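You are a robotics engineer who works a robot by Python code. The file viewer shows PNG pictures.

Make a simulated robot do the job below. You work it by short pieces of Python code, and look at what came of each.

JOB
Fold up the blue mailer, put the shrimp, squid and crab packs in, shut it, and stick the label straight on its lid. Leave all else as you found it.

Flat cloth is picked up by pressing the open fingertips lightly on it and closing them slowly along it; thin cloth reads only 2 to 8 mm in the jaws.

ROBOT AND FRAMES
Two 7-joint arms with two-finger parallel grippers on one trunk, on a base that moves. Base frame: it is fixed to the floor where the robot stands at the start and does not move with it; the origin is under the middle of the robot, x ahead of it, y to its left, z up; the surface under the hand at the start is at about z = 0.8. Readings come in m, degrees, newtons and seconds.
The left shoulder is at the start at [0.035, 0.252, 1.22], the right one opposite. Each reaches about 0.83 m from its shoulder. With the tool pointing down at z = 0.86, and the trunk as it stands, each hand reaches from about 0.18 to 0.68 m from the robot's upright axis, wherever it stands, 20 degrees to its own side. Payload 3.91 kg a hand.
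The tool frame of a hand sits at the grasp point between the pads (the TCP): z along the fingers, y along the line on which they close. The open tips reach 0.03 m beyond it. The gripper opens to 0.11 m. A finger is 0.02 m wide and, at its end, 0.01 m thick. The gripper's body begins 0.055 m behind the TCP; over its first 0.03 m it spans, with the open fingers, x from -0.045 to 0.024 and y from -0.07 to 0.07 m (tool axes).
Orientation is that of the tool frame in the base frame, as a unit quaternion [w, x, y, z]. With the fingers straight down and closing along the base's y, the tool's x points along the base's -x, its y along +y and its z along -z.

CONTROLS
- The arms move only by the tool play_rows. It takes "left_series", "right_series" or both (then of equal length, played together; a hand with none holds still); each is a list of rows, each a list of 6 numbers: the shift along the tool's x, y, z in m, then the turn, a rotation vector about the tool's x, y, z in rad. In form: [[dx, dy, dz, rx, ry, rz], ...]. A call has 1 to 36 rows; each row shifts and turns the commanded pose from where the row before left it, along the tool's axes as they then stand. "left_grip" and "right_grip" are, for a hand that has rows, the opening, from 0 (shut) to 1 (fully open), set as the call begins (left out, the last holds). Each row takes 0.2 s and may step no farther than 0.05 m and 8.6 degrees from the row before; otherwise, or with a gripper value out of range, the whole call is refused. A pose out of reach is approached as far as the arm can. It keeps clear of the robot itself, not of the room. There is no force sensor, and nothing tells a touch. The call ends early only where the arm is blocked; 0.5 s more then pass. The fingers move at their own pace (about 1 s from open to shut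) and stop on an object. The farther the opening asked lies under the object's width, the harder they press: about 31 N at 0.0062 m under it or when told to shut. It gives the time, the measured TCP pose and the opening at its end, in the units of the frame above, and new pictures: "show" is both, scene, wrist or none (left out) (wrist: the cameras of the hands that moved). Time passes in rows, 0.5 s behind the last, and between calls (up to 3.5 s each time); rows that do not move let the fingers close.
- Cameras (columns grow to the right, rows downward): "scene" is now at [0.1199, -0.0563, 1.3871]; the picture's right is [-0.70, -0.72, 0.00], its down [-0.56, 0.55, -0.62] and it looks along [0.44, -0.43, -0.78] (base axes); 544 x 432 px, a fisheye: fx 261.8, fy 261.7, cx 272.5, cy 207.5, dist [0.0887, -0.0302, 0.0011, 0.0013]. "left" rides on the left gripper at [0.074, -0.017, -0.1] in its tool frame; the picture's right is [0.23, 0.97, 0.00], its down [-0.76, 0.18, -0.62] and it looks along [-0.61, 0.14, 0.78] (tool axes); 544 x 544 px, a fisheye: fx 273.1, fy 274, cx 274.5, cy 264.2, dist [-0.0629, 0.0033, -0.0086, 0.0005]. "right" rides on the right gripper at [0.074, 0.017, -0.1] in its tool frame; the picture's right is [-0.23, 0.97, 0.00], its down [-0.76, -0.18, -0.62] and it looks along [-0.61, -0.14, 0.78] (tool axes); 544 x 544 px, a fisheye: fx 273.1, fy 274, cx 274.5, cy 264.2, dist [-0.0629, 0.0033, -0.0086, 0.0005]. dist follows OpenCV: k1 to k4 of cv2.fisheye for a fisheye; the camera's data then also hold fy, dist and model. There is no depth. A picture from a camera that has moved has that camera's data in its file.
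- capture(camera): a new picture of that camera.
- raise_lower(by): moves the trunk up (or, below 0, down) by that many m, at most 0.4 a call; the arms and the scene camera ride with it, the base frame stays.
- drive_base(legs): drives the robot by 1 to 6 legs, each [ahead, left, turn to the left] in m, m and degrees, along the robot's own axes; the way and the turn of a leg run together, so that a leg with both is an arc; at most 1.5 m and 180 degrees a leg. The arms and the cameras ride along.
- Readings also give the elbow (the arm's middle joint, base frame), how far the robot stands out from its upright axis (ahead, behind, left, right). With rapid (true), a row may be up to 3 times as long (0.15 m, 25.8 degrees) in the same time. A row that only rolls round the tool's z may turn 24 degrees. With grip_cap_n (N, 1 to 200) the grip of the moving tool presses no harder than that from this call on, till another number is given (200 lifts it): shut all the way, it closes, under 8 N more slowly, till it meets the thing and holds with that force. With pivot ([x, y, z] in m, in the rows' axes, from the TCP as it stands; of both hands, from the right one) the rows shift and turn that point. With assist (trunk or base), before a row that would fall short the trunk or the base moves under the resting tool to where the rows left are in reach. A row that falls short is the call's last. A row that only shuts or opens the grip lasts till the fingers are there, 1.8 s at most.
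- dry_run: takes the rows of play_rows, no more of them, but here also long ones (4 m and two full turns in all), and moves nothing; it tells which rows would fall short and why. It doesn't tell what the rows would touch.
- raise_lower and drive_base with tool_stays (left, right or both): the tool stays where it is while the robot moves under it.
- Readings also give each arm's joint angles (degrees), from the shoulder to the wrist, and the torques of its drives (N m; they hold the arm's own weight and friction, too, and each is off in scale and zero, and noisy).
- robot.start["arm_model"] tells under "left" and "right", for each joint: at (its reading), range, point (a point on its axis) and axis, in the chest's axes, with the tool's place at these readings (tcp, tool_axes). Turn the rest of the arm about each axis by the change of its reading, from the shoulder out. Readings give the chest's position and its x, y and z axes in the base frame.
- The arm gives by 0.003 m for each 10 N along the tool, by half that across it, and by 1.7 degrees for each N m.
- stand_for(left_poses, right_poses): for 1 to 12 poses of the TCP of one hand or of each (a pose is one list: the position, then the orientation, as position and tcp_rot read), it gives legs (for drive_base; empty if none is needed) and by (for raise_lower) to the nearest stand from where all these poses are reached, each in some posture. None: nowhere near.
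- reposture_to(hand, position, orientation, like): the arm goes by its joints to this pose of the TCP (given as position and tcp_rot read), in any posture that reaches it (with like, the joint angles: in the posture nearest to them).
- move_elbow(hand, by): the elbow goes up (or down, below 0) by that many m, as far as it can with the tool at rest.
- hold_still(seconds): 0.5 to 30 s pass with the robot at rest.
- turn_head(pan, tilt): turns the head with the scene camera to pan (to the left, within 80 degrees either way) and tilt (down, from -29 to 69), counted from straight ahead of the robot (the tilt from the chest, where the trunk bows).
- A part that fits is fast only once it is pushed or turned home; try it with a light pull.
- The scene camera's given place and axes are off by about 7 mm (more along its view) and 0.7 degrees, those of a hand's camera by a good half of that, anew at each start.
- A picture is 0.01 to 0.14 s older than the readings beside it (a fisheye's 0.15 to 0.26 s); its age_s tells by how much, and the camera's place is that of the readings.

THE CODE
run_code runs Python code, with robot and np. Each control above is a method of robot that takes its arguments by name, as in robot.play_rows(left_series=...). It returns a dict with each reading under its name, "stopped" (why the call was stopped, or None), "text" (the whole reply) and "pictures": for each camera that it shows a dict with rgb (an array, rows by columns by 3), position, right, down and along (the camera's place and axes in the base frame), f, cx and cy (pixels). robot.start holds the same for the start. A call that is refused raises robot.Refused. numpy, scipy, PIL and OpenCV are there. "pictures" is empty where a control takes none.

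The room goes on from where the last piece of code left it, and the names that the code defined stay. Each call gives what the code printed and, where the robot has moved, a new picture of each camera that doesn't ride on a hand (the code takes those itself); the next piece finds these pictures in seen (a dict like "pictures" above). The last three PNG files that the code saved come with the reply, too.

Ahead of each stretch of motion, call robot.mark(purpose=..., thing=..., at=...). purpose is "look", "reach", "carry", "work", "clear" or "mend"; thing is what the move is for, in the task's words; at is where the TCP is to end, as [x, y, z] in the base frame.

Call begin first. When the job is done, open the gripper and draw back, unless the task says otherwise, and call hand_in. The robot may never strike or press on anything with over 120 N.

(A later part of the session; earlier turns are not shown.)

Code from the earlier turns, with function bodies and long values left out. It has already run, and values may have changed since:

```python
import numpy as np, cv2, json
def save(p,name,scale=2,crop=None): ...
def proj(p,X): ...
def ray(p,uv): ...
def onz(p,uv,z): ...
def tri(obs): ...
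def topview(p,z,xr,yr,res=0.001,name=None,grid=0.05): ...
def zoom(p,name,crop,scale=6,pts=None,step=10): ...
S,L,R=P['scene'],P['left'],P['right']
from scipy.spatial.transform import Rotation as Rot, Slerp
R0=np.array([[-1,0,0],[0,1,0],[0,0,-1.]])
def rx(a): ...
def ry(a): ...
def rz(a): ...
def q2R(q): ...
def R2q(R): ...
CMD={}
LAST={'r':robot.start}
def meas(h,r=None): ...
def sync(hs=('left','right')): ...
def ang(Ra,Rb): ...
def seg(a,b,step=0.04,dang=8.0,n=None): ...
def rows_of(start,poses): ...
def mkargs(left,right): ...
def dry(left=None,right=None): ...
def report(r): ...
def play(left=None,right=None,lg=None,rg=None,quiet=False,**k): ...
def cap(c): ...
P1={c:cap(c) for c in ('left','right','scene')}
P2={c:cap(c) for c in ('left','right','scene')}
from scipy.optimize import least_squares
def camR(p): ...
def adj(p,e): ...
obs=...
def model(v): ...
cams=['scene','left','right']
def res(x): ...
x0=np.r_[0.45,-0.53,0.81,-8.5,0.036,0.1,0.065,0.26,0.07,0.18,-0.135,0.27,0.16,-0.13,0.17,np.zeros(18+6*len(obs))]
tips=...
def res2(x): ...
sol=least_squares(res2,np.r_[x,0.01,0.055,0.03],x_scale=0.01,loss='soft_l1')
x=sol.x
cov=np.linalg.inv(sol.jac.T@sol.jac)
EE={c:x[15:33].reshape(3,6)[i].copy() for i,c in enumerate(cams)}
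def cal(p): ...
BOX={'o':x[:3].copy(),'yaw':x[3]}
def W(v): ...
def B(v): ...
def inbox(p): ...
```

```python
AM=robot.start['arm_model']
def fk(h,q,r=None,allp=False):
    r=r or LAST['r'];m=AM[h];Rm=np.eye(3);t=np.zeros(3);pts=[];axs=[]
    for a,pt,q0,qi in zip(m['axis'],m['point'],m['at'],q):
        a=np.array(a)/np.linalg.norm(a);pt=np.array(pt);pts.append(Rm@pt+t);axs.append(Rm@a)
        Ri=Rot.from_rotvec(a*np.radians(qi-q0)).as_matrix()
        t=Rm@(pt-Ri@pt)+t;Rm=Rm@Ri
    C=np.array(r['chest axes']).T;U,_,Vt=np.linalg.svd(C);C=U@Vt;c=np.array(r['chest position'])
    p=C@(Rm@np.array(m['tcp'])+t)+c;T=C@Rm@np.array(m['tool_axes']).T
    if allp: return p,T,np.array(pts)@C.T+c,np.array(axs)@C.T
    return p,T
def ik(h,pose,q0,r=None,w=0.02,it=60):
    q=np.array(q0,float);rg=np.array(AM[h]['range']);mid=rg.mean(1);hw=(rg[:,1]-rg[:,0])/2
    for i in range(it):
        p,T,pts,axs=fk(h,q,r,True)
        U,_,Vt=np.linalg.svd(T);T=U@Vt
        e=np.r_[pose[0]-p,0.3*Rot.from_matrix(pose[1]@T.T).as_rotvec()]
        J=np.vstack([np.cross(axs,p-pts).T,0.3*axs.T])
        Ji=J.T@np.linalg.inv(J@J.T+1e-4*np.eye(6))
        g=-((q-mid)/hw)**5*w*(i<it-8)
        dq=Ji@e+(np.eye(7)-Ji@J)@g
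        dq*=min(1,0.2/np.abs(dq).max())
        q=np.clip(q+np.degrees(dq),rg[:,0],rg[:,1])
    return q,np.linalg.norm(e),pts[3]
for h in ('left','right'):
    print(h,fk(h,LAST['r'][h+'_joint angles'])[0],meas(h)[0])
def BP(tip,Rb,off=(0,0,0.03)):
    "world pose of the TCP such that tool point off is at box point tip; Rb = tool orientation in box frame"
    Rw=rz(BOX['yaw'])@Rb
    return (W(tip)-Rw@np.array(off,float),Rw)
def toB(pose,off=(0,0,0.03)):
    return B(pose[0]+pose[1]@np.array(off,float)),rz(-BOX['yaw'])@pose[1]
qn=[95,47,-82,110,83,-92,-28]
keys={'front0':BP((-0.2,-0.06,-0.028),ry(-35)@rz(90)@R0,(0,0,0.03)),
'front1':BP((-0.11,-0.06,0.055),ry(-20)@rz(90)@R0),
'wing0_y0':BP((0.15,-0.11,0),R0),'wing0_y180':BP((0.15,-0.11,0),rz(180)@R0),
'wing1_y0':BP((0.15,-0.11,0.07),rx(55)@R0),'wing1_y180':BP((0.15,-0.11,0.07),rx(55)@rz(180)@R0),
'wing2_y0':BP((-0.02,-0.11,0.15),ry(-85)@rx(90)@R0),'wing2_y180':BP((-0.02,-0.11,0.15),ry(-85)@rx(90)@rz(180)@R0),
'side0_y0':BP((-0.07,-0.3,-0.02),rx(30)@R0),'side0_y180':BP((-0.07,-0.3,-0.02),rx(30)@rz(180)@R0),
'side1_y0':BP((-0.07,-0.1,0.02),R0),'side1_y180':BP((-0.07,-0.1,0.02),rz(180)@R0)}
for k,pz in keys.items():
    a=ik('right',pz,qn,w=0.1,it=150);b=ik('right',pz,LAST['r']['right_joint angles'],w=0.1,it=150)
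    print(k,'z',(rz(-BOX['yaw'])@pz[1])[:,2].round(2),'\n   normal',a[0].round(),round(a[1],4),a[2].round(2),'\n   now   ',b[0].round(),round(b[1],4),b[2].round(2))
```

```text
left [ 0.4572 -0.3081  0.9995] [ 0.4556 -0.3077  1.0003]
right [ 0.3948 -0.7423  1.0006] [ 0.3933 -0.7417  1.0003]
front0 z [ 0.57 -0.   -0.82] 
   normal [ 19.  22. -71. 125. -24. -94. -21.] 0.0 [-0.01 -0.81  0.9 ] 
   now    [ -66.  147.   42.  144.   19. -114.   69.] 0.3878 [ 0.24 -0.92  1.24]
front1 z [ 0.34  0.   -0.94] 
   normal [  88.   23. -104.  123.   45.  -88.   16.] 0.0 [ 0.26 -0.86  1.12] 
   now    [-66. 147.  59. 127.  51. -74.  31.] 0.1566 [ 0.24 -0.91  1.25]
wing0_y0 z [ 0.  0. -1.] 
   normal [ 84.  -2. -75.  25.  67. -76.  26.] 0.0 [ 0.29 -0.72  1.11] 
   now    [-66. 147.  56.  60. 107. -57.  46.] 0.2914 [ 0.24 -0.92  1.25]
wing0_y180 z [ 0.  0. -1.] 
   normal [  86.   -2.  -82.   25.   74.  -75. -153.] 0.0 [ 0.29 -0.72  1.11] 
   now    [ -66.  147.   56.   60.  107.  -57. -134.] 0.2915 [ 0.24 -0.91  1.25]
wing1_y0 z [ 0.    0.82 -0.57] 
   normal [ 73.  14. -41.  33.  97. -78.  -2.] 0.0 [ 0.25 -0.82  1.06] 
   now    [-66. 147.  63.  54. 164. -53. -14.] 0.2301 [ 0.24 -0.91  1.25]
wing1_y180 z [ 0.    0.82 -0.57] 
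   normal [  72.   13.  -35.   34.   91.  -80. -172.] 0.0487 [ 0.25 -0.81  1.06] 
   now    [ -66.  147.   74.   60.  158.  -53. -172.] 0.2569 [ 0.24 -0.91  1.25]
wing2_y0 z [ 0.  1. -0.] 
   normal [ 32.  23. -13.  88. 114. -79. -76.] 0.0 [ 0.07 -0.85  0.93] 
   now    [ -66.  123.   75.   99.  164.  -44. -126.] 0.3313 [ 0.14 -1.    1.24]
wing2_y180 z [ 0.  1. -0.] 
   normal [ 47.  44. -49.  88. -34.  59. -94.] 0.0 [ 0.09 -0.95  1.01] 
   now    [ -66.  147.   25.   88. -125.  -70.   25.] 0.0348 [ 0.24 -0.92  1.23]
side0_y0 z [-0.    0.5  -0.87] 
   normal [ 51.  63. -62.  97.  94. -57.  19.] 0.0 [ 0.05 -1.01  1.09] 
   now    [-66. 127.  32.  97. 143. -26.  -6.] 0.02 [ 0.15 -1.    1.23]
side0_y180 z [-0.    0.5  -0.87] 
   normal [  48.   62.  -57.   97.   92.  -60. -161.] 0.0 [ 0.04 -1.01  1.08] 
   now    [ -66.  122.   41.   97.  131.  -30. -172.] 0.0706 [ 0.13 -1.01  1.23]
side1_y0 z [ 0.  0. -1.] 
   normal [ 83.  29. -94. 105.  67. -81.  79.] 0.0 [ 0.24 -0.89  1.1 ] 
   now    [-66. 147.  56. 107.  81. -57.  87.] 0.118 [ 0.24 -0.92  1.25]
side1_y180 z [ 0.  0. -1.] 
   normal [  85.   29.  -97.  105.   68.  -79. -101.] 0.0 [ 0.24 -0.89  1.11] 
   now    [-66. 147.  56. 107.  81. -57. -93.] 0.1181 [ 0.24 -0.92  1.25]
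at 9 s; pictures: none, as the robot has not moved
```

```python
s0,s2,r0=cal(S),cal(P2['scene']),cal(R)
print('collar',tri([(s2,(474.5,312.5)),(r0,(0,261))]))
def plane(p,a,b):
    d=ray(p,[a,b]);n=np.cross(d[0],d[1]);n/=np.linalg.norm(n);return n,n@p['position']
pl=[plane(s0,(435,97),(468,0)),plane(s2,(434,348),(543,232)),plane(r0,(35,222),(5,250))]
for z in (0.2,0.5,0.8,1.0,1.2,1.4):
    A=np.array([n[:2] for n,_ in pl]);b=np.array([d-n[2]*z for n,d in pl]);s=np.linalg.lstsq(A,b,rcond=None)
    print(z,s[0],s[1],'v',s[0]@[0.242,0.97])
print('corner floor',onz(s2,[(399,287)],0.0),onz(cal(P2['right']),[(125,35)],0.0))
pre=BP((-0.215,-0.075,0.10),ry(-20)@rz(90)@R0)
qp=ik('right',pre,[60,35,-85,120,40,-90,0],w=0.1,it=150);print(qp)
q0=np.array(LAST['r']['right_joint angles'])
for t in np.linspace(0,1,9):
    p,T,pts,_=fk('right',q0+(qp[0]-q0)*t,allp=True);print(round(t,2),B(p).round(3),pts[3].round(2),(pts[3][:2]@[0.242,0.97]).round(2))
```

```text
collar (array([ 0.3007, -1.146 ,  0.7341]), [np.float64(0.024419900322240878), np.float64(0.02887876988165714)])
0.2 [ 0.3351 -1.3166] [0.0004] v -1.195977975816219
0.5 [ 0.3082 -1.1916] [0.0001] v -1.081283426956355
0.8 [ 0.2813 -1.0667] [0.] v -0.966588878096491
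1.0 [ 0.2634 -0.9834] [0.] v -0.8901258455232487
1.2 [ 0.2455 -0.9001] [0.0002] v -0.813662812950006
1.4 [ 0.2276 -0.8168] [0.0004] v -0.7371997803767633
corner floor [[ 0.8267 -1.417   0.    ]] [[ 0.8175 -1.3868  0.    ]]
(array([ 103.0013,   14.2704, -116.2759,  143.3188,   51.5022,  -90.5052,
         44.1876]), np.float64(3.3656685496357093e-16), array([ 0.2937, -0.817 ,  1.1912]))
0.0 [-0.021 -0.223  0.199] [ 0.2  -0.94  1.33] -0.86
0.12 [-0.043 -0.388  0.221] [ 0.1  -1.    1.35] -0.94
0.25 [-0.107 -0.47   0.197] [ 0.01 -1.03  1.31] -1.0
0.38 [-0.156 -0.453  0.139] [-0.04 -1.05  1.23] -1.03
0.5 [-0.169 -0.359  0.091] [-0.03 -1.04  1.14] -1.01
0.62 [-0.17  -0.233  0.085] [ 0.04 -1.01  1.08] -0.97
0.75 [-0.188 -0.125  0.106] [ 0.14 -0.96  1.06] -0.9
0.88 [-0.218 -0.069  0.124] [ 0.23 -0.89  1.11] -0.81
1.0 [-0.225 -0.075  0.128] [ 0.29 -0.82  1.19] -0.72
at 9 s; pictures: none, as the robot has not moved
```

```python
def mark(purpose,thing,pose): robot.mark(purpose=purpose,thing=thing,at=[round(float(v),4) for v in pose[0]])
RF=ry(-25)@rz(90)@R0
pre=BP((-0.235,-0.075,0.06),RF,(0,0.055,0.03))
qp=ik('right',pre,[50,30,-85,120,30,-90,0],w=0.05,it=150);print(qp)
mark('reach','blue mailer front wall',pre)
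r=robot.reposture_to(hand='right',position=[float(v) for v in pre[0]],orientation=[float(v) for v in R2q(pre[1])],like=[float(v) for v in qp[0]])
LAST['r']=r;CMD['right']=pre;report(r);print(r['text'])
```

```text
(array([  90.5193,   19.9399, -110.8414,  139.7345,   39.7755,  -99.0385,
         32.9994]), np.float64(1.6783554046210658e-16), array([ 0.2692, -0.8449,  1.1254]))
Traceback (most recent call last):
  File "code15", line 7, in <module>
    r=robot.reposture_to(hand='right',position=[float(v) for v in pre[0]],orientation=[float(v) for v in R2q(pre[1])],like=[float(v) for v in qp[0]])
Refused: it found no way there; nothing moved
at 9 s; pictures: scene
```

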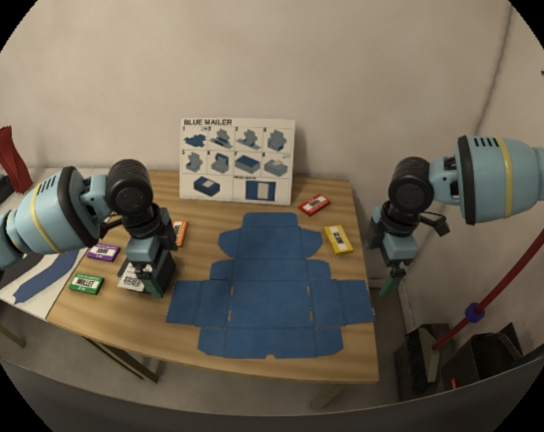

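```python
q0=np.array(LAST['r']['right_joint angles']);p0=fk('right',q0)[0]
def dev(q1):
    p1=fk('right',q1)[0];ps=np.array([fk('right',q0+(q1-q0)*t)[0] for t in np.linspace(0,1,15)])
    u=(p1-p0);t=np.clip((ps-p0)@u/(u@u),0,1);d=np.linalg.norm(ps-p0-t[:,None]*u,axis=1)
    return d.max().round(3),(min(p0[2],p1[2])-ps[:,2].min()).round(3)
cands=[]
for Y in (-0.1,-0.18,-0.26,-0.34):
  for Z in (0.06,):
    for like in ([20,55,-30,125,50,-85,-10],[50,40,-70,125,40,-90,0]):
        pz=BP((-0.235,Y,Z),RF,(0,0.055,0.03));q,e,el=ik('right',pz,like,w=0.0,it=60)
        print(Y,Z,q.round(),round(e,4),el.round(2),dev(q));cands.append((pz,q))
```

```text
-0.1 0.06 [  49.   28.  -76.  143.   16. -115.   -5.] 0.0097 [ 0.13 -0.87  0.97] (np.float64(0.34), np.float64(0.08))
-0.1 0.06 [  57.   29.  -83.  143.   21. -114.    2.] 0.0 [ 0.16 -0.88  0.99] (np.float64(0.337), np.float64(0.074))
-0.18 0.06 [  32.   42.  -57.  144.   15. -109.  -20.] 0.0496 [ 0.04 -0.93  0.97] (np.float64(0.306), np.float64(0.036))
-0.18 0.06 [  54.   49.  -78.  144.   22. -103.   -3.] 0.0507 [ 0.09 -0.96  1.03] (np.float64(0.311), np.float64(0.032))
-0.26 0.06 [ 20.  63. -40. 144.  23. -90. -22.] 0.0776 [-0.03 -1.    1.06] (np.float64(0.21), np.float64(0.004))
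-0.26 0.06 [ 49.  71. -72. 144.  24. -85.  -9.] 0.0796 [ 0.01 -1.03  1.11] (np.float64(0.234), np.float64(0.004))
-0.34 0.06 [  1.  92. -26. 144.  27. -61. -12.] 0.0543 [-0.05 -1.05  1.21] (np.float64(0.118), np.float64(0.0))
-0.34 0.06 [ 44.  91. -69. 144.  28. -62. -14.] 0.0542 [-0.05 -1.05  1.21] (np.float64(0.178), np.float64(0.0))
at 9 s; pictures: none, as the robot has not moved
```

```python
cands=[]
for X in (-0.15,-0.08):
 for Y in (-0.2,-0.28,-0.36):
  for Z in (0.06,0.14):
    for like in ([0,55,0,125,70,-85,-50],[25,55,-25,125,60,-85,-40],[55,50,-55,120,60,-90,-20]):
        pz=BP((X,Y,Z),ry(-10)@rz(90)@R0);q,e,el=ik('right',pz,like,w=0.0,it=30)
        d=dev(q)
        if e<1e-3 and d[0]<0.26: print(len(cands),X,Y,Z,q.round(),el.round(2),d);cands.append((pz,q))
```

```text
0 -0.15 -0.28 0.06 [  22.   50.  -26.  137.   42. -101.  -39.] [-0.01 -0.97  1.  ] (np.float64(0.223), np.float64(0.006))
1 -0.15 -0.28 0.06 [ 27.  56. -34. 137.  45. -97. -34.] [ 0.   -0.99  1.03] (np.float64(0.223), np.float64(0.005))
2 -0.15 -0.28 0.06 [ 48.  66. -58. 137.  50. -86. -24.] [ 0.03 -1.02  1.09] (np.float64(0.236), np.float64(0.003))
3 -0.15 -0.28 0.14 [  34.   52.  -23.  143.   57. -112.  -33.] [ 0.03 -0.98  1.03] (np.float64(0.189), np.float64(0.014))
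4 -0.15 -0.28 0.14 [  38.   56.  -28.  143.   59. -108.  -30.] [ 0.03 -0.99  1.05] (np.float64(0.188), np.float64(0.012))
5 -0.15 -0.28 0.14 [ 56.  67. -51. 143.  64. -95. -23.] [ 0.05 -1.02  1.12] (np.float64(0.197), np.float64(0.008))
6 -0.15 -0.36 0.06 [  7.  61.  -9. 134.  51. -90. -49.] [-0.06 -1.    1.06] (np.float64(0.152), np.float64(-0.0))
7 -0.15 -0.36 0.06 [ 14.  72. -20. 134.  54. -81. -42.] [-0.04 -1.03  1.11] (np.float64(0.151), np.float64(0.0))
8 -0.15 -0.36 0.06 [ 42.  81. -54. 134.  56. -71. -35.] [-0.02 -1.04  1.16] (np.float64(0.181), np.float64(0.0))
9 -0.15 -0.36 0.14 [ 15.  67.  -3. 140.  64. -98. -44.] [-0.04 -1.02  1.09] (np.float64(0.109), np.float64(0.0))
10 -0.15 -0.36 0.14 [ 19.  78. -12. 140.  68. -87. -39.] [-0.04 -1.04  1.15] (np.float64(0.108), np.float64(0.0))
11 -0.15 -0.36 0.14 [ 50.  86. -47. 140.  70. -78. -36.] [-0.03 -1.05  1.19] (np.float64(0.135), np.float64(0.0))
12 -0.08 -0.28 0.06 [  34.   46.  -30.  125.   44. -102.  -45.] [ 0.04 -0.95  1.  ] (np.float64(0.255), np.float64(0.009))
13 -0.08 -0.28 0.06 [ 38.  49. -36. 125.  47. -98. -41.] [ 0.05 -0.97  1.02] (np.float64(0.255), np.float64(0.008))
14 -0.08 -0.28 0.14 [  44.   47.  -28.  130.   55. -112.  -40.] [ 0.08 -0.96  1.02] (np.float64(0.224), np.float64(0.02))
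15 -0.08 -0.28 0.14 [  47.   50.  -32.  130.   57. -109.  -37.] [ 0.08 -0.98  1.04] (np.float64(0.222), np.float64(0.019))
16 -0.08 -0.28 0.14 [ 62.  60. -52. 130.  64. -97. -30.] [ 0.08 -1.01  1.1 ] (np.float64(0.223), np.float64(0.014))
17 -0.08 -0.36 0.06 [ 26.  55. -19. 122.  51. -94. -54.] [ 0.   -0.99  1.03] (np.float64(0.188), np.float64(0.0))
18 -0.08 -0.36 0.06 [ 30.  61. -27. 122.  54. -89. -50.] [ 0.   -1.    1.06] (np.float64(0.187), np.float64(0.0))
19 -0.08 -0.36 0.06 [ 50.  70. -53. 122.  60. -77. -42.] [ 0.02 -1.03  1.12] (np.float64(0.2), np.float64(0.0))
20 -0.08 -0.36 0.14 [  35.   59.  -17.  127.   61. -103.  -50.] [ 0.02 -1.    1.06] (np.float64(0.149), np.float64(0.002))
21 -0.08 -0.36 0.14 [ 38.  63. -23. 127.  64. -99. -47.] [ 0.02 -1.02  1.08] (np.float64(0.147), np.float64(0.001))
22 -0.08 -0.36 0.14 [ 57.  73. -48. 127.  70. -87. -42.] [ 0.02 -1.04  1.15] (np.float64(0.159), np.float64(0.001))
at 9 s; pictures: none, as the robot has not moved
```

```python
for i in (15,2,4,18,21):
    pz,q=cands[i]
    mark('reach','blue mailer front wall',pz)
    try:
        r=robot.reposture_to(hand='right',position=[float(v) for v in pz[0]],orientation=[float(v) for v in R2q(pz[1])],like=[float(v) for v in q])
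    except robot.Refused as e:
        print(i,e);continue
    LAST['r']=r;CMD['right']=pz;report(r);print(r['text']);break
```

```text
15 it found no way there; nothing moved
t 13.4 stopped: None
left [ 0.4555 -0.3077  1.0004] err mm [-0.1 -0.5  0.1] deg 0.0 grip 0.1102 j [95.8, 47.2, -82.8, 109.8, 83.2, -92.0, -27.9]
right [ 0.2533 -0.7785  0.8906] err mm [-0.5  0.5 -0.9] deg 0.25 grip 0.11 j [45.8, 64.8, -55.9, 137.3, 49.4, -87.2, -24.9]
clock: 13.4
left_position: [0.4555, -0.3077, 1.0004]
left_tcp_rot: [0.001, 0.756, 0.654, 0.002]
left_grip_width: 0.1102
left_joint angles: [95.8, 47.2, -82.8, 109.8, 83.2, -92.0, -27.9]
left_joint torques: [16.48, -0.05, 7.08, -0.28, 0.04, 0.05, -0.11]
left_elbow: [0.3254, -0.0292, 1.1791]
right_position: [0.2533, -0.7785, 0.8906]
right_tcp_rot: [0.056, -0.65, 0.755, -0.067]
right_grip_width: 0.11
right_joint angles: [45.8, 64.8, -55.9, 137.3, 49.4, -87.2, -24.9]
right_joint torques: [9.17, 5.08, 6.6, 2.71, -0.45, 0.21, -0.13]
right_elbow: [0.0295, -1.0145, 1.0878]
trunk travel left (down, up): [-0.476, 0.038]
robot x, y, heading: [-0.0205, -0.4533, -8.5]
stands out: [0.519, 0.28, 0.545, 0.614]
chest position: [-0.0052, -0.4618, 1.2276]
chest axes: [[0.9512, -0.1399, -0.2752], [0.1455, 0.9894, 0.0], [0.2722, -0.04, 0.9614]]
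head pan, tilt: [-0.1, 40.0]
at 14 s; pictures: scene
```

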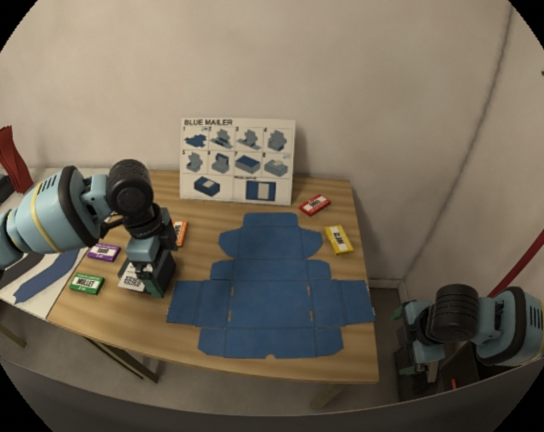

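```python
def chain(h,*wps):
    out=[];cur=CMD[h]
    for w in wps:
        if isinstance(w,list): out+=w;cur=w[-1];continue
        pose,kw=(w[0],w[1]) if isinstance(w[1],dict) else (w,{})
        out+=seg(cur,pose,**kw);cur=pose
    return out
def N(n): return {'n':n}
def hold(ps,n): return ps+[ps[-1]]*n
HX,HY=-0.018,0.10
Lp=chain('left',(BP((HX,HY,0.035),R0),N(12)),(BP((HX,HY,0.008),R0),N(2)),(BP((HX,HY,-0.003),R0),N(3)))
Lp=hold(Lp,1)
Rp=chain('right',(BP((-0.215,-0.13,0.045),ry(-18)@rz(90)@R0,(0,0.055,0.03)),N(10)),(BP((-0.23,-0.06,0.035),RF,(0,0.055,0.03)),N(6)))
dry(Lp,Rp);
```

```text
every row is in reach
at 18 s; pictures: scene
```

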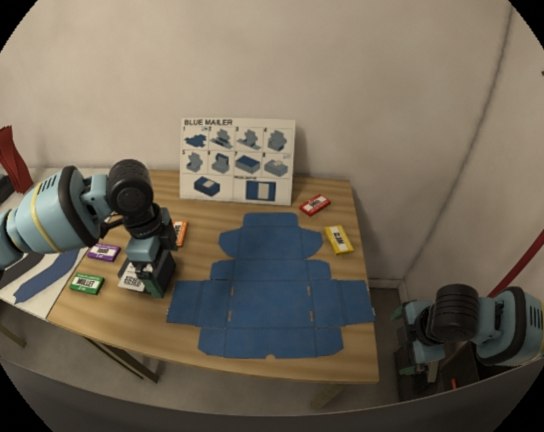

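```python
def tipsB(h,r=None):
    r=r or LAST['r'];p,Rm=meas(h,r);w=r[h+'_grip_width']
    return np.array([B(p+Rm@np.array([0,s*w/2,0.03])) for s in (-1,1)])
def look(cs=('scene','left','right'),scale=2):
    out={c:cap(c) for c in cs}
    for c in cs:
        if c=='scene': zoom(out[c],'scene.png',(140,140,420,400),4)
        else: save(out[c],c+'.png',scale)
    return out
mark('reach','blue mailer',Lp[-1])
r=play(Lp,Rp)
print(tipsB('left'),tipsB('right'),r['left_joint torques'])
P3=look()
```

```text
t 22.6 stopped: None
left [ 0.4459 -0.4234  0.8333] err mm [ 1.1 -0.4  4.3] deg 0.18 grip 0.1101 j [77.1, 25.7, -85.0, 91.2, 63.9, -82.9, 66.0]
right [ 0.2491 -0.5554  0.8877] err mm [0.5 0.5 0.3] deg 0.41 grip 0.11 j [49.5, 21.7, -79.3, 134.4, 13.7, -113.8, -4.2]
[[-0.017   0.0446  0.0015]
 [-0.0167  0.1547  0.0012]] [[-0.1299 -0.0598  0.0816]
 [-0.2297 -0.0591  0.0354]] [13.34, -0.35, 3.72, 0.81, -0.08, 0.72, -0.05]
at 23 s; pictures: scene, scene.png, left.png, right.png
```

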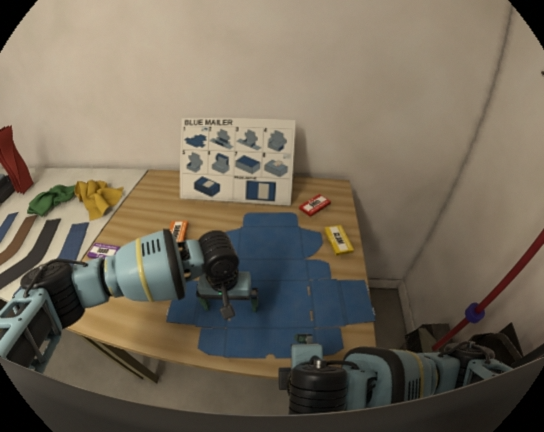

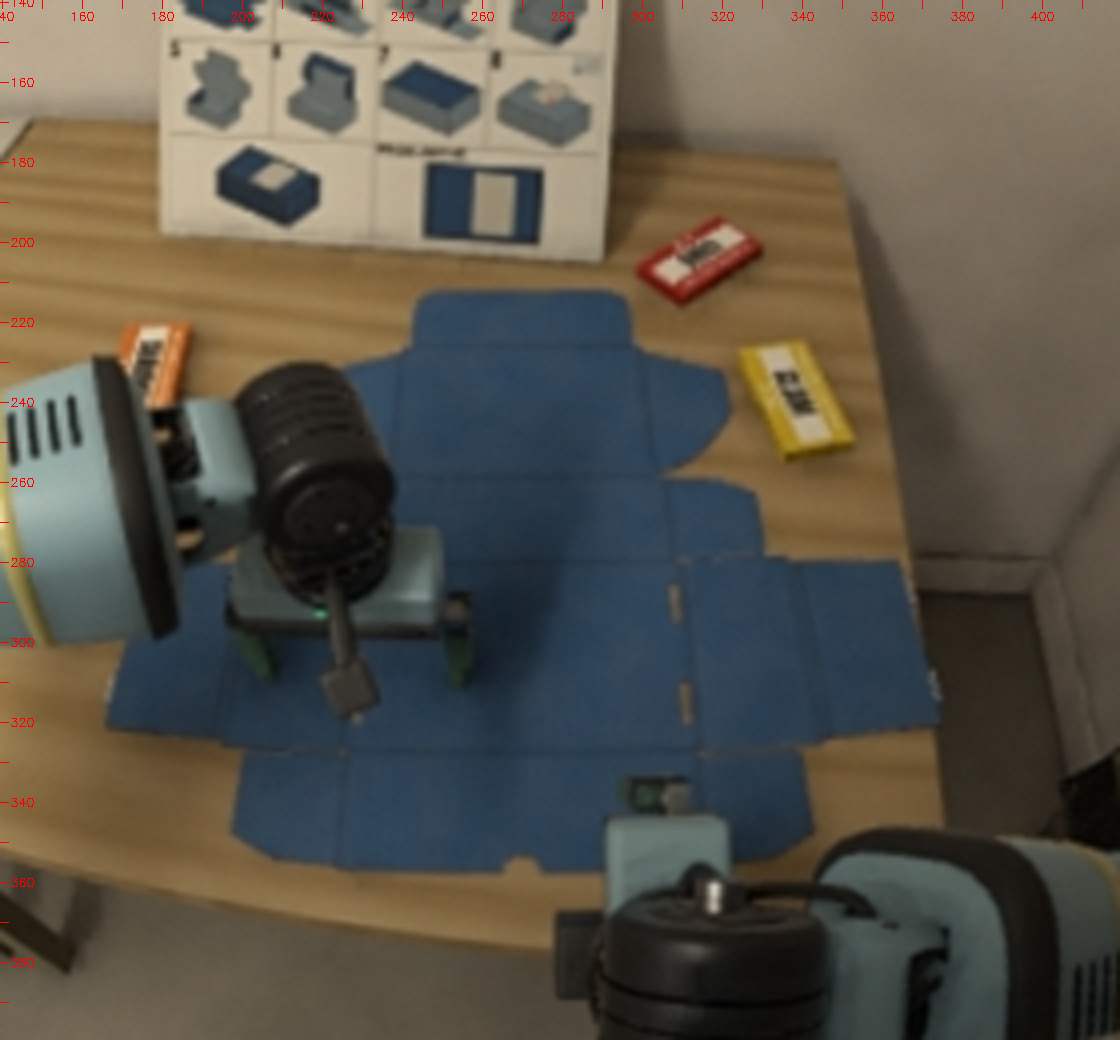

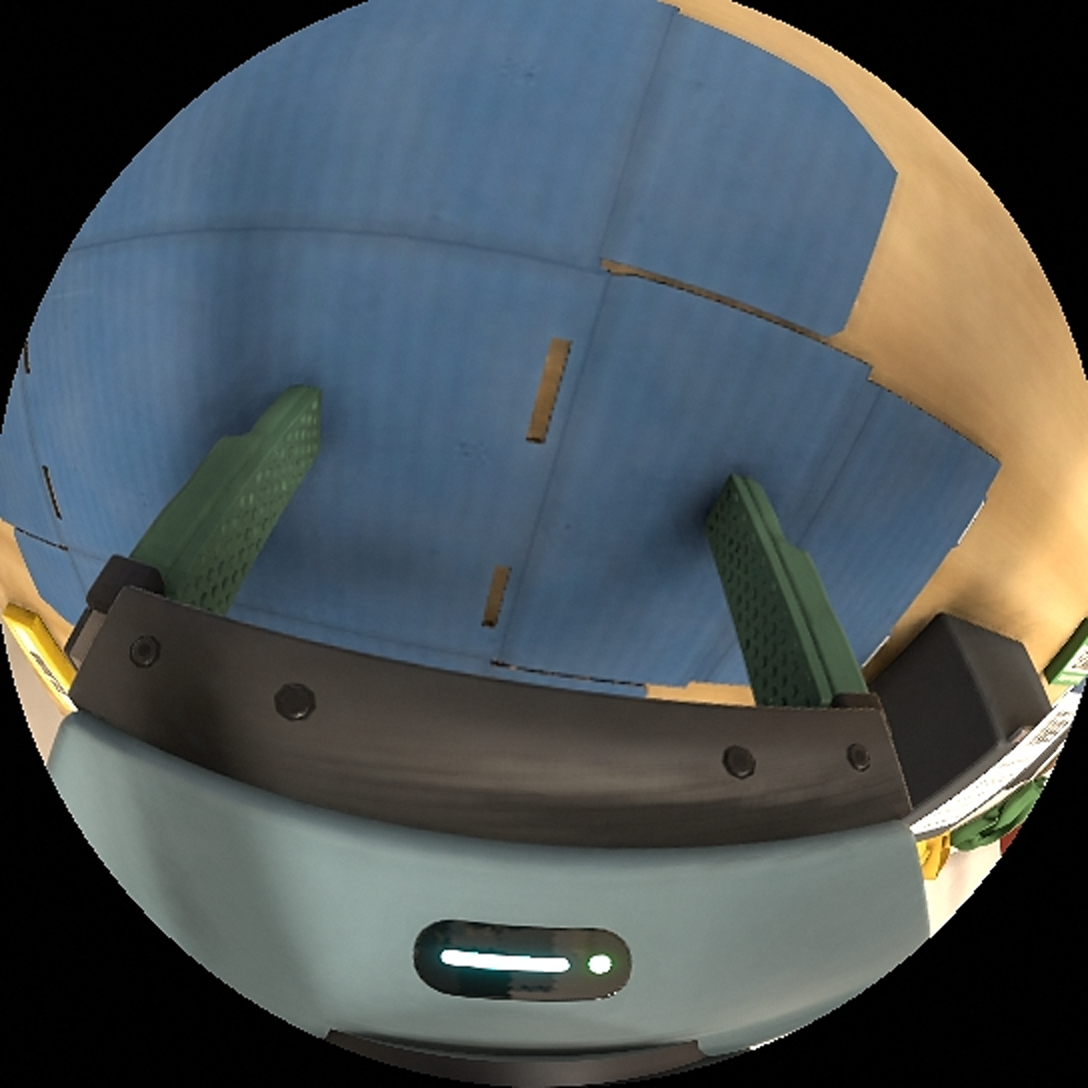

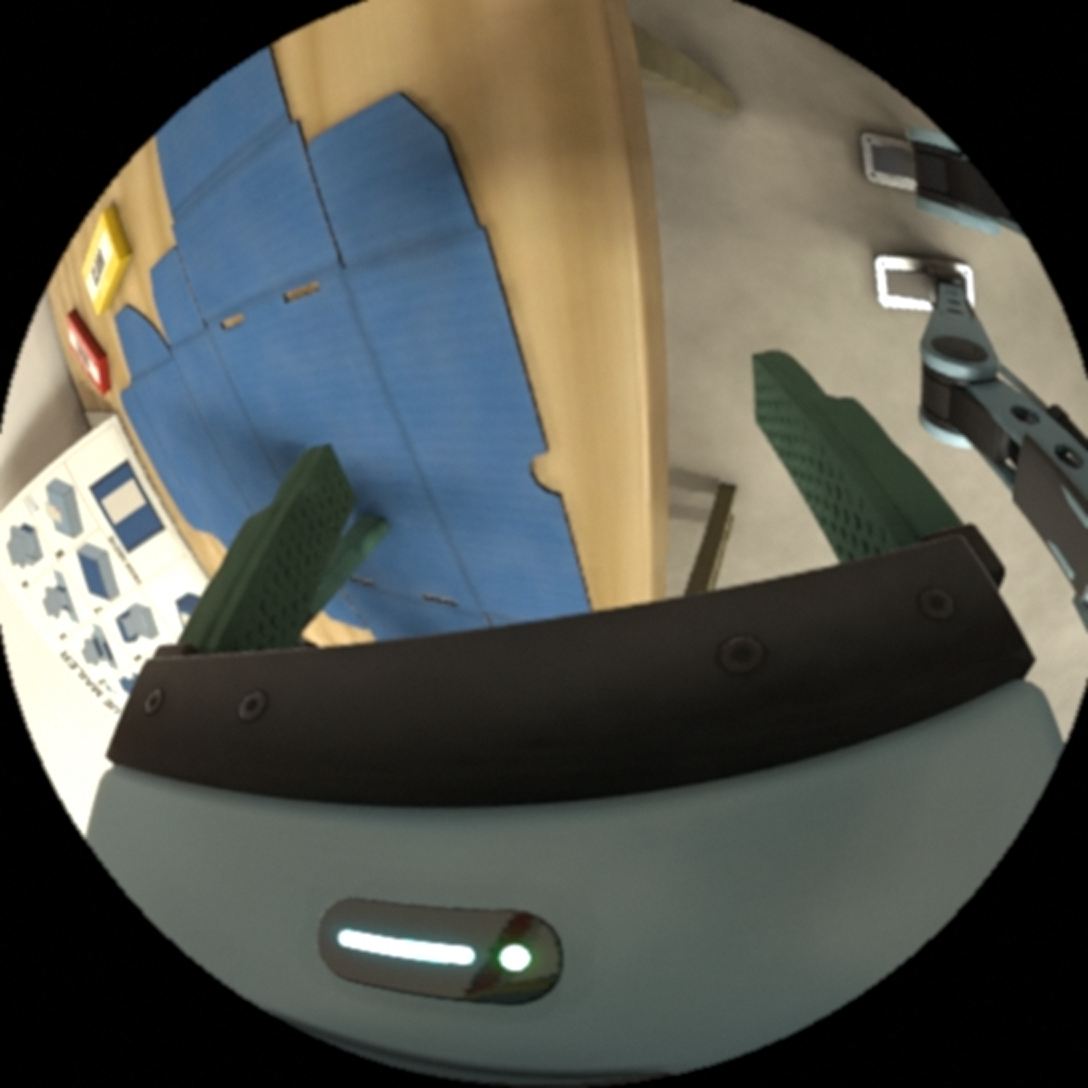

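```python
OLD=dict(o=BOX['o'].copy(),yaw=BOX['yaw'])
Lp=chain('left',(BP((HX-0.07,HY+0.003,-0.002),R0),N(7)))
Lp=hold(Lp,1)
mark('work','blue mailer',Lp[-1])
r=play(Lp)
print(tipsB('left'))
P4=look(('left','right','scene'))
BOX['o']=W((-0.07,0.003,0.001))
topview(inbox(P4['scene']),0,(-0.2,0.4),(-0.32,0.32),0.0007,'scene.png')
topview(inbox(P4['left']),0,(-0.16,0.1),(-0.1,0.30),0.0004,'left.png',grid=0.02)
topview(inbox(P4['right']),0,(-0.18,0.12),(-0.28,0.1),0.0004,'right.png',grid=0.02);
```

```text
t 24.4 stopped: None
left [ 0.3787 -0.4111  0.8342] err mm [ 2.7 -1.3  4.2] deg 0.34 grip 0.1101 j [73.4, 30.7, -86.2, 106.6, 59.1, -85.5, 76.2]
right [ 0.2493 -0.5557  0.8875] err mm [0.7 0.2 0.1] deg 0.42 grip 0.11 j [49.5, 21.7, -79.4, 134.5, 13.6, -113.8, -4.2]
[[-0.085   0.0471  0.0022]
 [-0.0849  0.1572  0.0023]]
at 24 s; pictures: scene, scene.png, left.png, right.png
```

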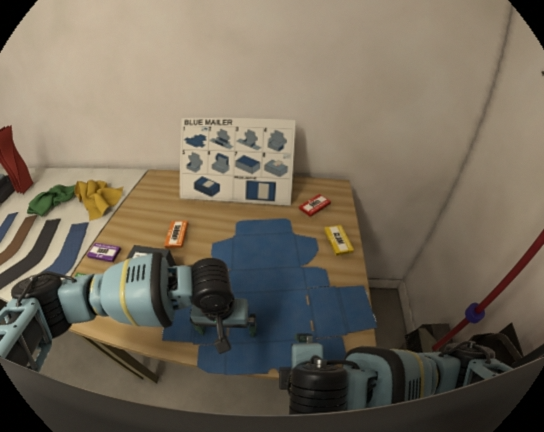

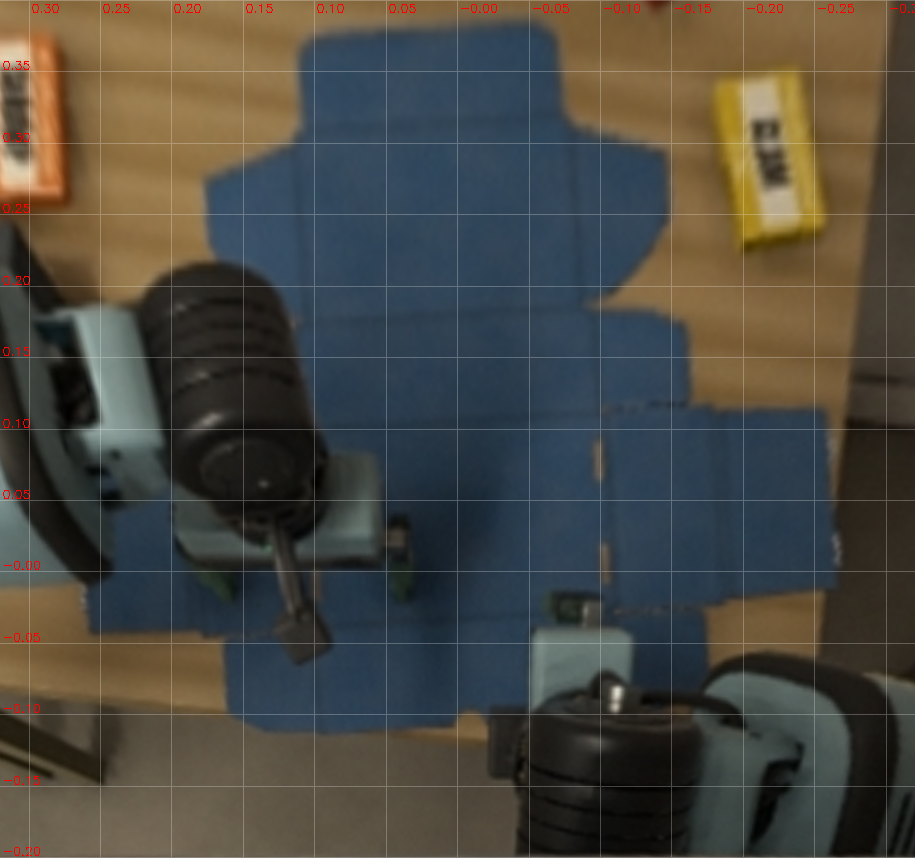

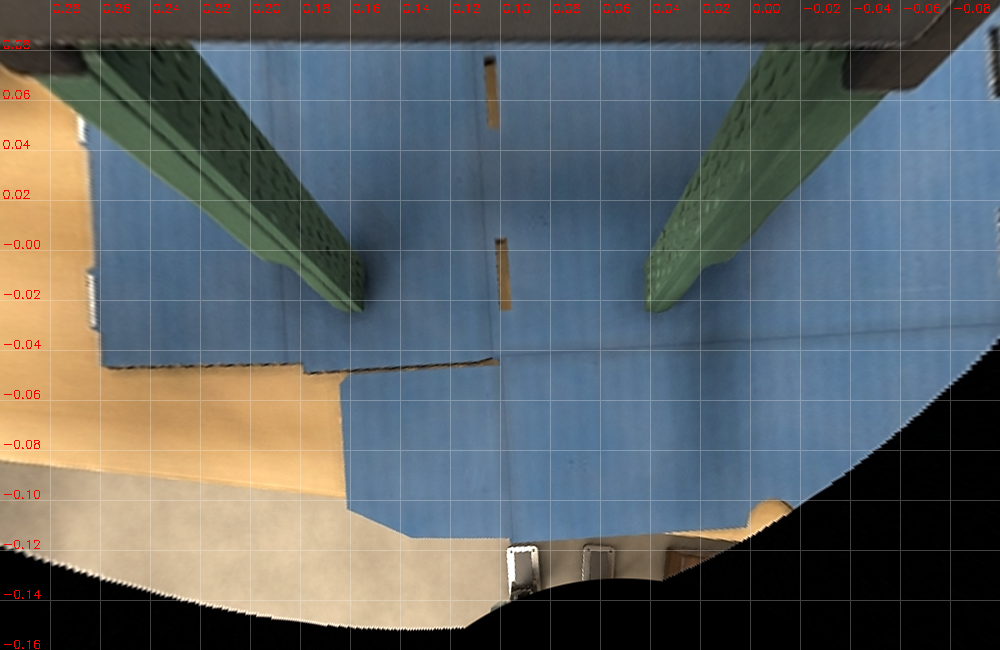

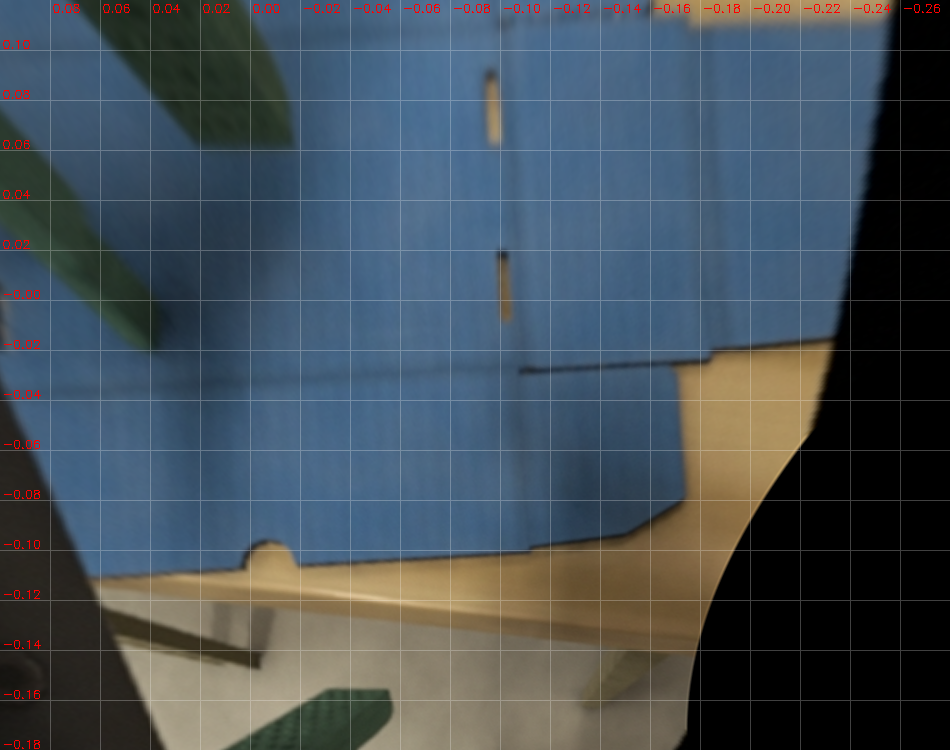

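```python
def tv2px(p,xr,yr,res,d,z=0):
    q=inbox(p);return {k:tuple(proj(q,[xr[1]-v[1]*res,yr[1]-v[0]*res,z])[0]) for k,v in d.items()}
h2=lambda d:{k:(v[0]/2-0.5,v[1]/2-0.5) for k,v in d.items()}
OBS=[(p,d,0) for p,d in obs]
OBS+=[(P3['left'],h2({'sfL':(549,390),'sbL':(496,596),'ifL':(1001,463),'ofL':(872,365),'ecL':(897,173)}),0),
(P3['right'],h2({'sfR':(301,292),'sbR':(233,321),'ofR':(299,121),'ecR':(401,92),'noC':(530,467)}),0),
(P4['left'],tv2px(P4['left'],(-0.16,0.1),(-0.1,0.30),0.0004,{'sbL':(491,93),'sfL':(503,274),'ifL':(102,368),'ofL':(304,374),'ecL':(347,509)}),1),
(P4['right'],tv2px(P4['right'],(-0.18,0.12),(-0.28,0.1),0.0004,{'sbR':(493,107),'sfR':(504,286),'ofR':(712,361),'ecR':(686,498),'noC':(270,541)}),1),
(P4['scene'],tv2px(P4['scene'],(-0.2,0.4),(-0.32,0.32),0.0007,{'sbR':(599,461),'sfR':(606,564),'ibR':(826,409),'ifR':(837,587),'wfL':(205,180),'wfR':(666,154),'ifL':(90,633)}),1)]
def res3(x):
    m=model(x[4:15]);E=x[15:33].reshape(3,6);w,o,z=x[33:36];poses=[(x[:3],x[3]),(np.r_[x[36:38],x[2]],x[38])];Nn=x[39:].reshape(-1,6);out=[]
    for i,(p,d,k) in enumerate(OBS):
        q=adj(p,E[cams.index(p['cam'])]+Nn[i]);oo,yy=poses[k]
        out+=list(((proj(q,[oo+rz(yy)@m(n) for n in d])-np.array(list(d.values())))/0.7).ravel())
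    for h in tips:
        p=P2[h];tp,tR=meas(h,p['rd'])
        pts=[tp+tR@np.array([a,b,z]) for b in (-o,o) for a in (w,-w)]
        out+=list(((proj(adj(p,E[cams.index(h)]),pts)-np.array(tips[h]))/0.8).ravel())
    out+=[(w-0.01)/0.001,(o-0.055)/0.0004,(z-0.03)/0.001,(x[2]-0.8033)/0.0006]
    out+=list(E[0]/np.array([.005,.005,.01,.01,.01,.01]))+list((E[1:]/np.array([.004,.004,.01,.005,.005,.005])).ravel())
    out+=list((Nn/np.array([.0004]*3+[.003]*3)).ravel())
    return np.array(out)
c1=W((0.034,0.001,0))
x3=np.r_[x[:33],x[-3:],c1[:2],BOX['yaw']+3.9,np.zeros(6*len(OBS))]
sol=least_squares(res3,x3,x_scale=0.01,loss='soft_l1');x3=sol.x;sd=np.sqrt(np.diag(np.linalg.inv(sol.jac.T@sol.jac)))
print(x3[:4],x3[4:15],x3[15:33].reshape(3,6),x3[33:39],sd[36:39],np.abs(sol.fun).max(),np.sqrt(np.mean(sol.fun**2)),sep='\n')
EE={c:x3[15:33].reshape(3,6)[i].copy() for i,c in enumerate(cams)}
BOX={'o':np.r_[x3[36:38],x3[2]],'yaw':x3[38]}
print(tipsB('left'),tipsB('right'))
topview(inbox(P4['left']),0,(-0.16,0.06),(-0.1,0.30),0.0004,'left.png',grid=0.02)
topview(inbox(P4['right']),0,(-0.18,0.08),(-0.28,0.1),0.0004,'right.png',grid=0.02);
zoom(P4['right'],'a.png',(170,60,330,260),6);
```

```text
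[ 0.4477 -0.5239  0.8032 -8.3513]
[ 0.0361  0.1009  0.0628  0.2614  0.0702  0.1824 -0.1316  0.247   0.1617
 -0.1251  0.1685]
[[ 0.0004  0.0044 -0.0049 -0.0154  0.002   0.0028]
 [ 0.0068 -0.0023  0.008   0.0014  0.0003 -0.0086]
 [ 0.0029  0.0059  0.0157  0.0038  0.0017  0.    ]]
[ 0.0091  0.055   0.0282  0.4129 -0.5155 -4.5546]
[0.0007 0.0007 0.1742]
4.036735499733726
0.5784655508370887
[[-0.0459  0.0465  0.001 ]
 [-0.0385  0.1563  0.001 ]] [[-0.0975 -0.0575  0.0802]
 [-0.197  -0.0501  0.0339]]
at 24 s; pictures: left.png, right.png, a.png
```

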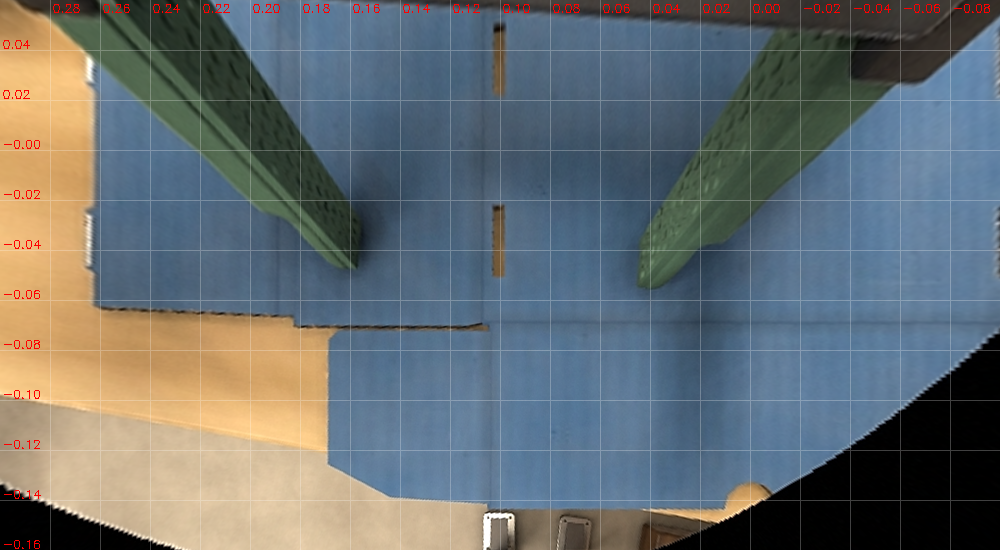

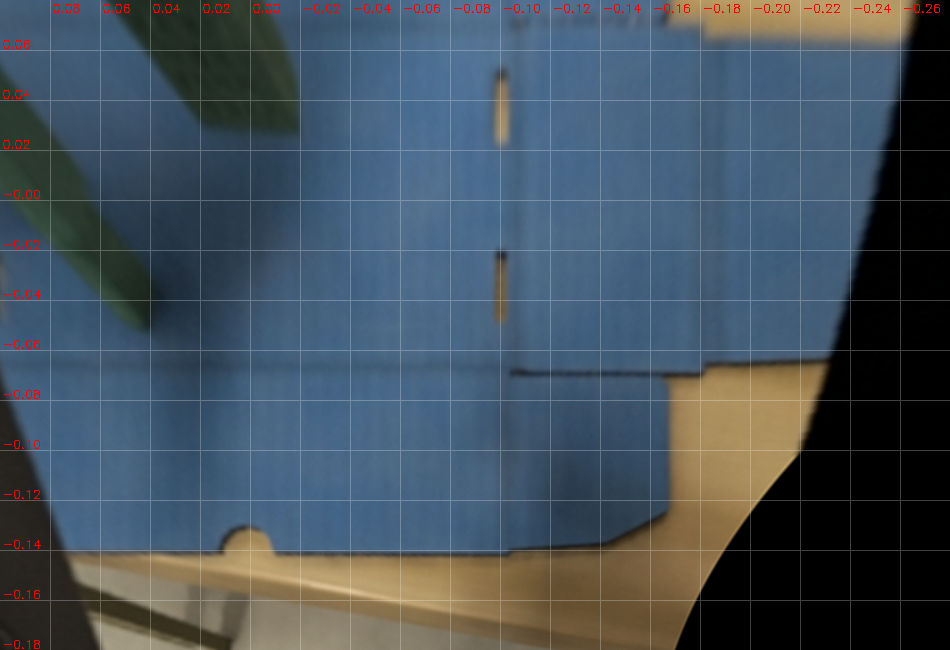

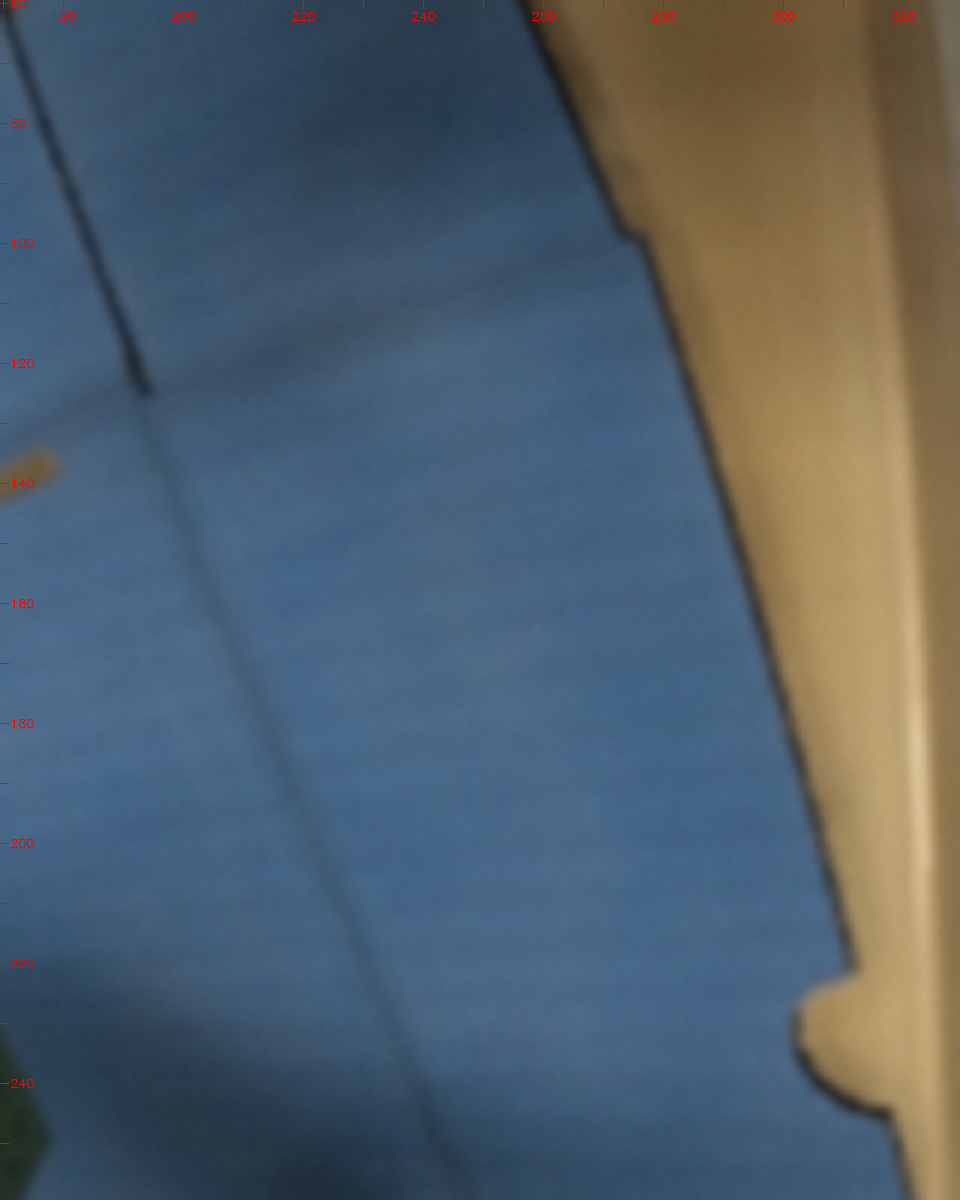

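```python
NEAR=(0,0.055,0.03)
RV=ry(-2)@rz(90)@R0
p,_=toB(CMD['left'])
Lp=chain('left',((CMD['left'][0]+[0.002,0,0.012],CMD['left'][1]),N(2)),(BP((HX,HY,0.008),R0),N(3)),(BP((HX,HY,-0.004),R0),N(3)))
Rp=chain('right',(BP((-0.155,-0.05,0.015),RV,NEAR),N(6)),(BP((-0.149,-0.05,-0.003),RV,NEAR),N(4)))
Rp=hold(Rp,1)
dry(Lp,Rp)
mark('reach','blue mailer front wall',Rp[-1])
r=play(Lp,Rp)
print(tipsB('left'),tipsB('right'))
P5=look(('left','right','scene'))
topview(inbox(P5['left']),0,(-0.16,0.06),(-0.1,0.30),0.0004,'left.png',grid=0.02)
topview(inbox(P5['right']),0,(-0.18,0.0),(-0.18,0.04),0.0002,'right.png',grid=0.01);
```

```text
every row is in reach
t 26.9 stopped: None
left [ 0.4034 -0.4159  0.8325] err mm [ 0.5 -1.5  3.3] deg 0.31 grip 0.1101 j [74.8, 29.1, -85.6, 101.2, 61.2, -84.6, 76.1]
right [ 0.3139 -0.5566  0.831 ] err mm [-0.2  1.2 -1.1] deg 0.29 grip 0.11 j [55.1, 20.0, -70.4, 109.7, 42.4, -101.6, -18.4]
[[-0.0176  0.0435 -0.0006]
 [-0.0171  0.1536 -0.0008]] [[-0.0395 -0.0485 -0.0004]
 [-0.1494 -0.049  -0.004 ]]
at 27 s; pictures: scene, scene.png, left.png, right.png
```

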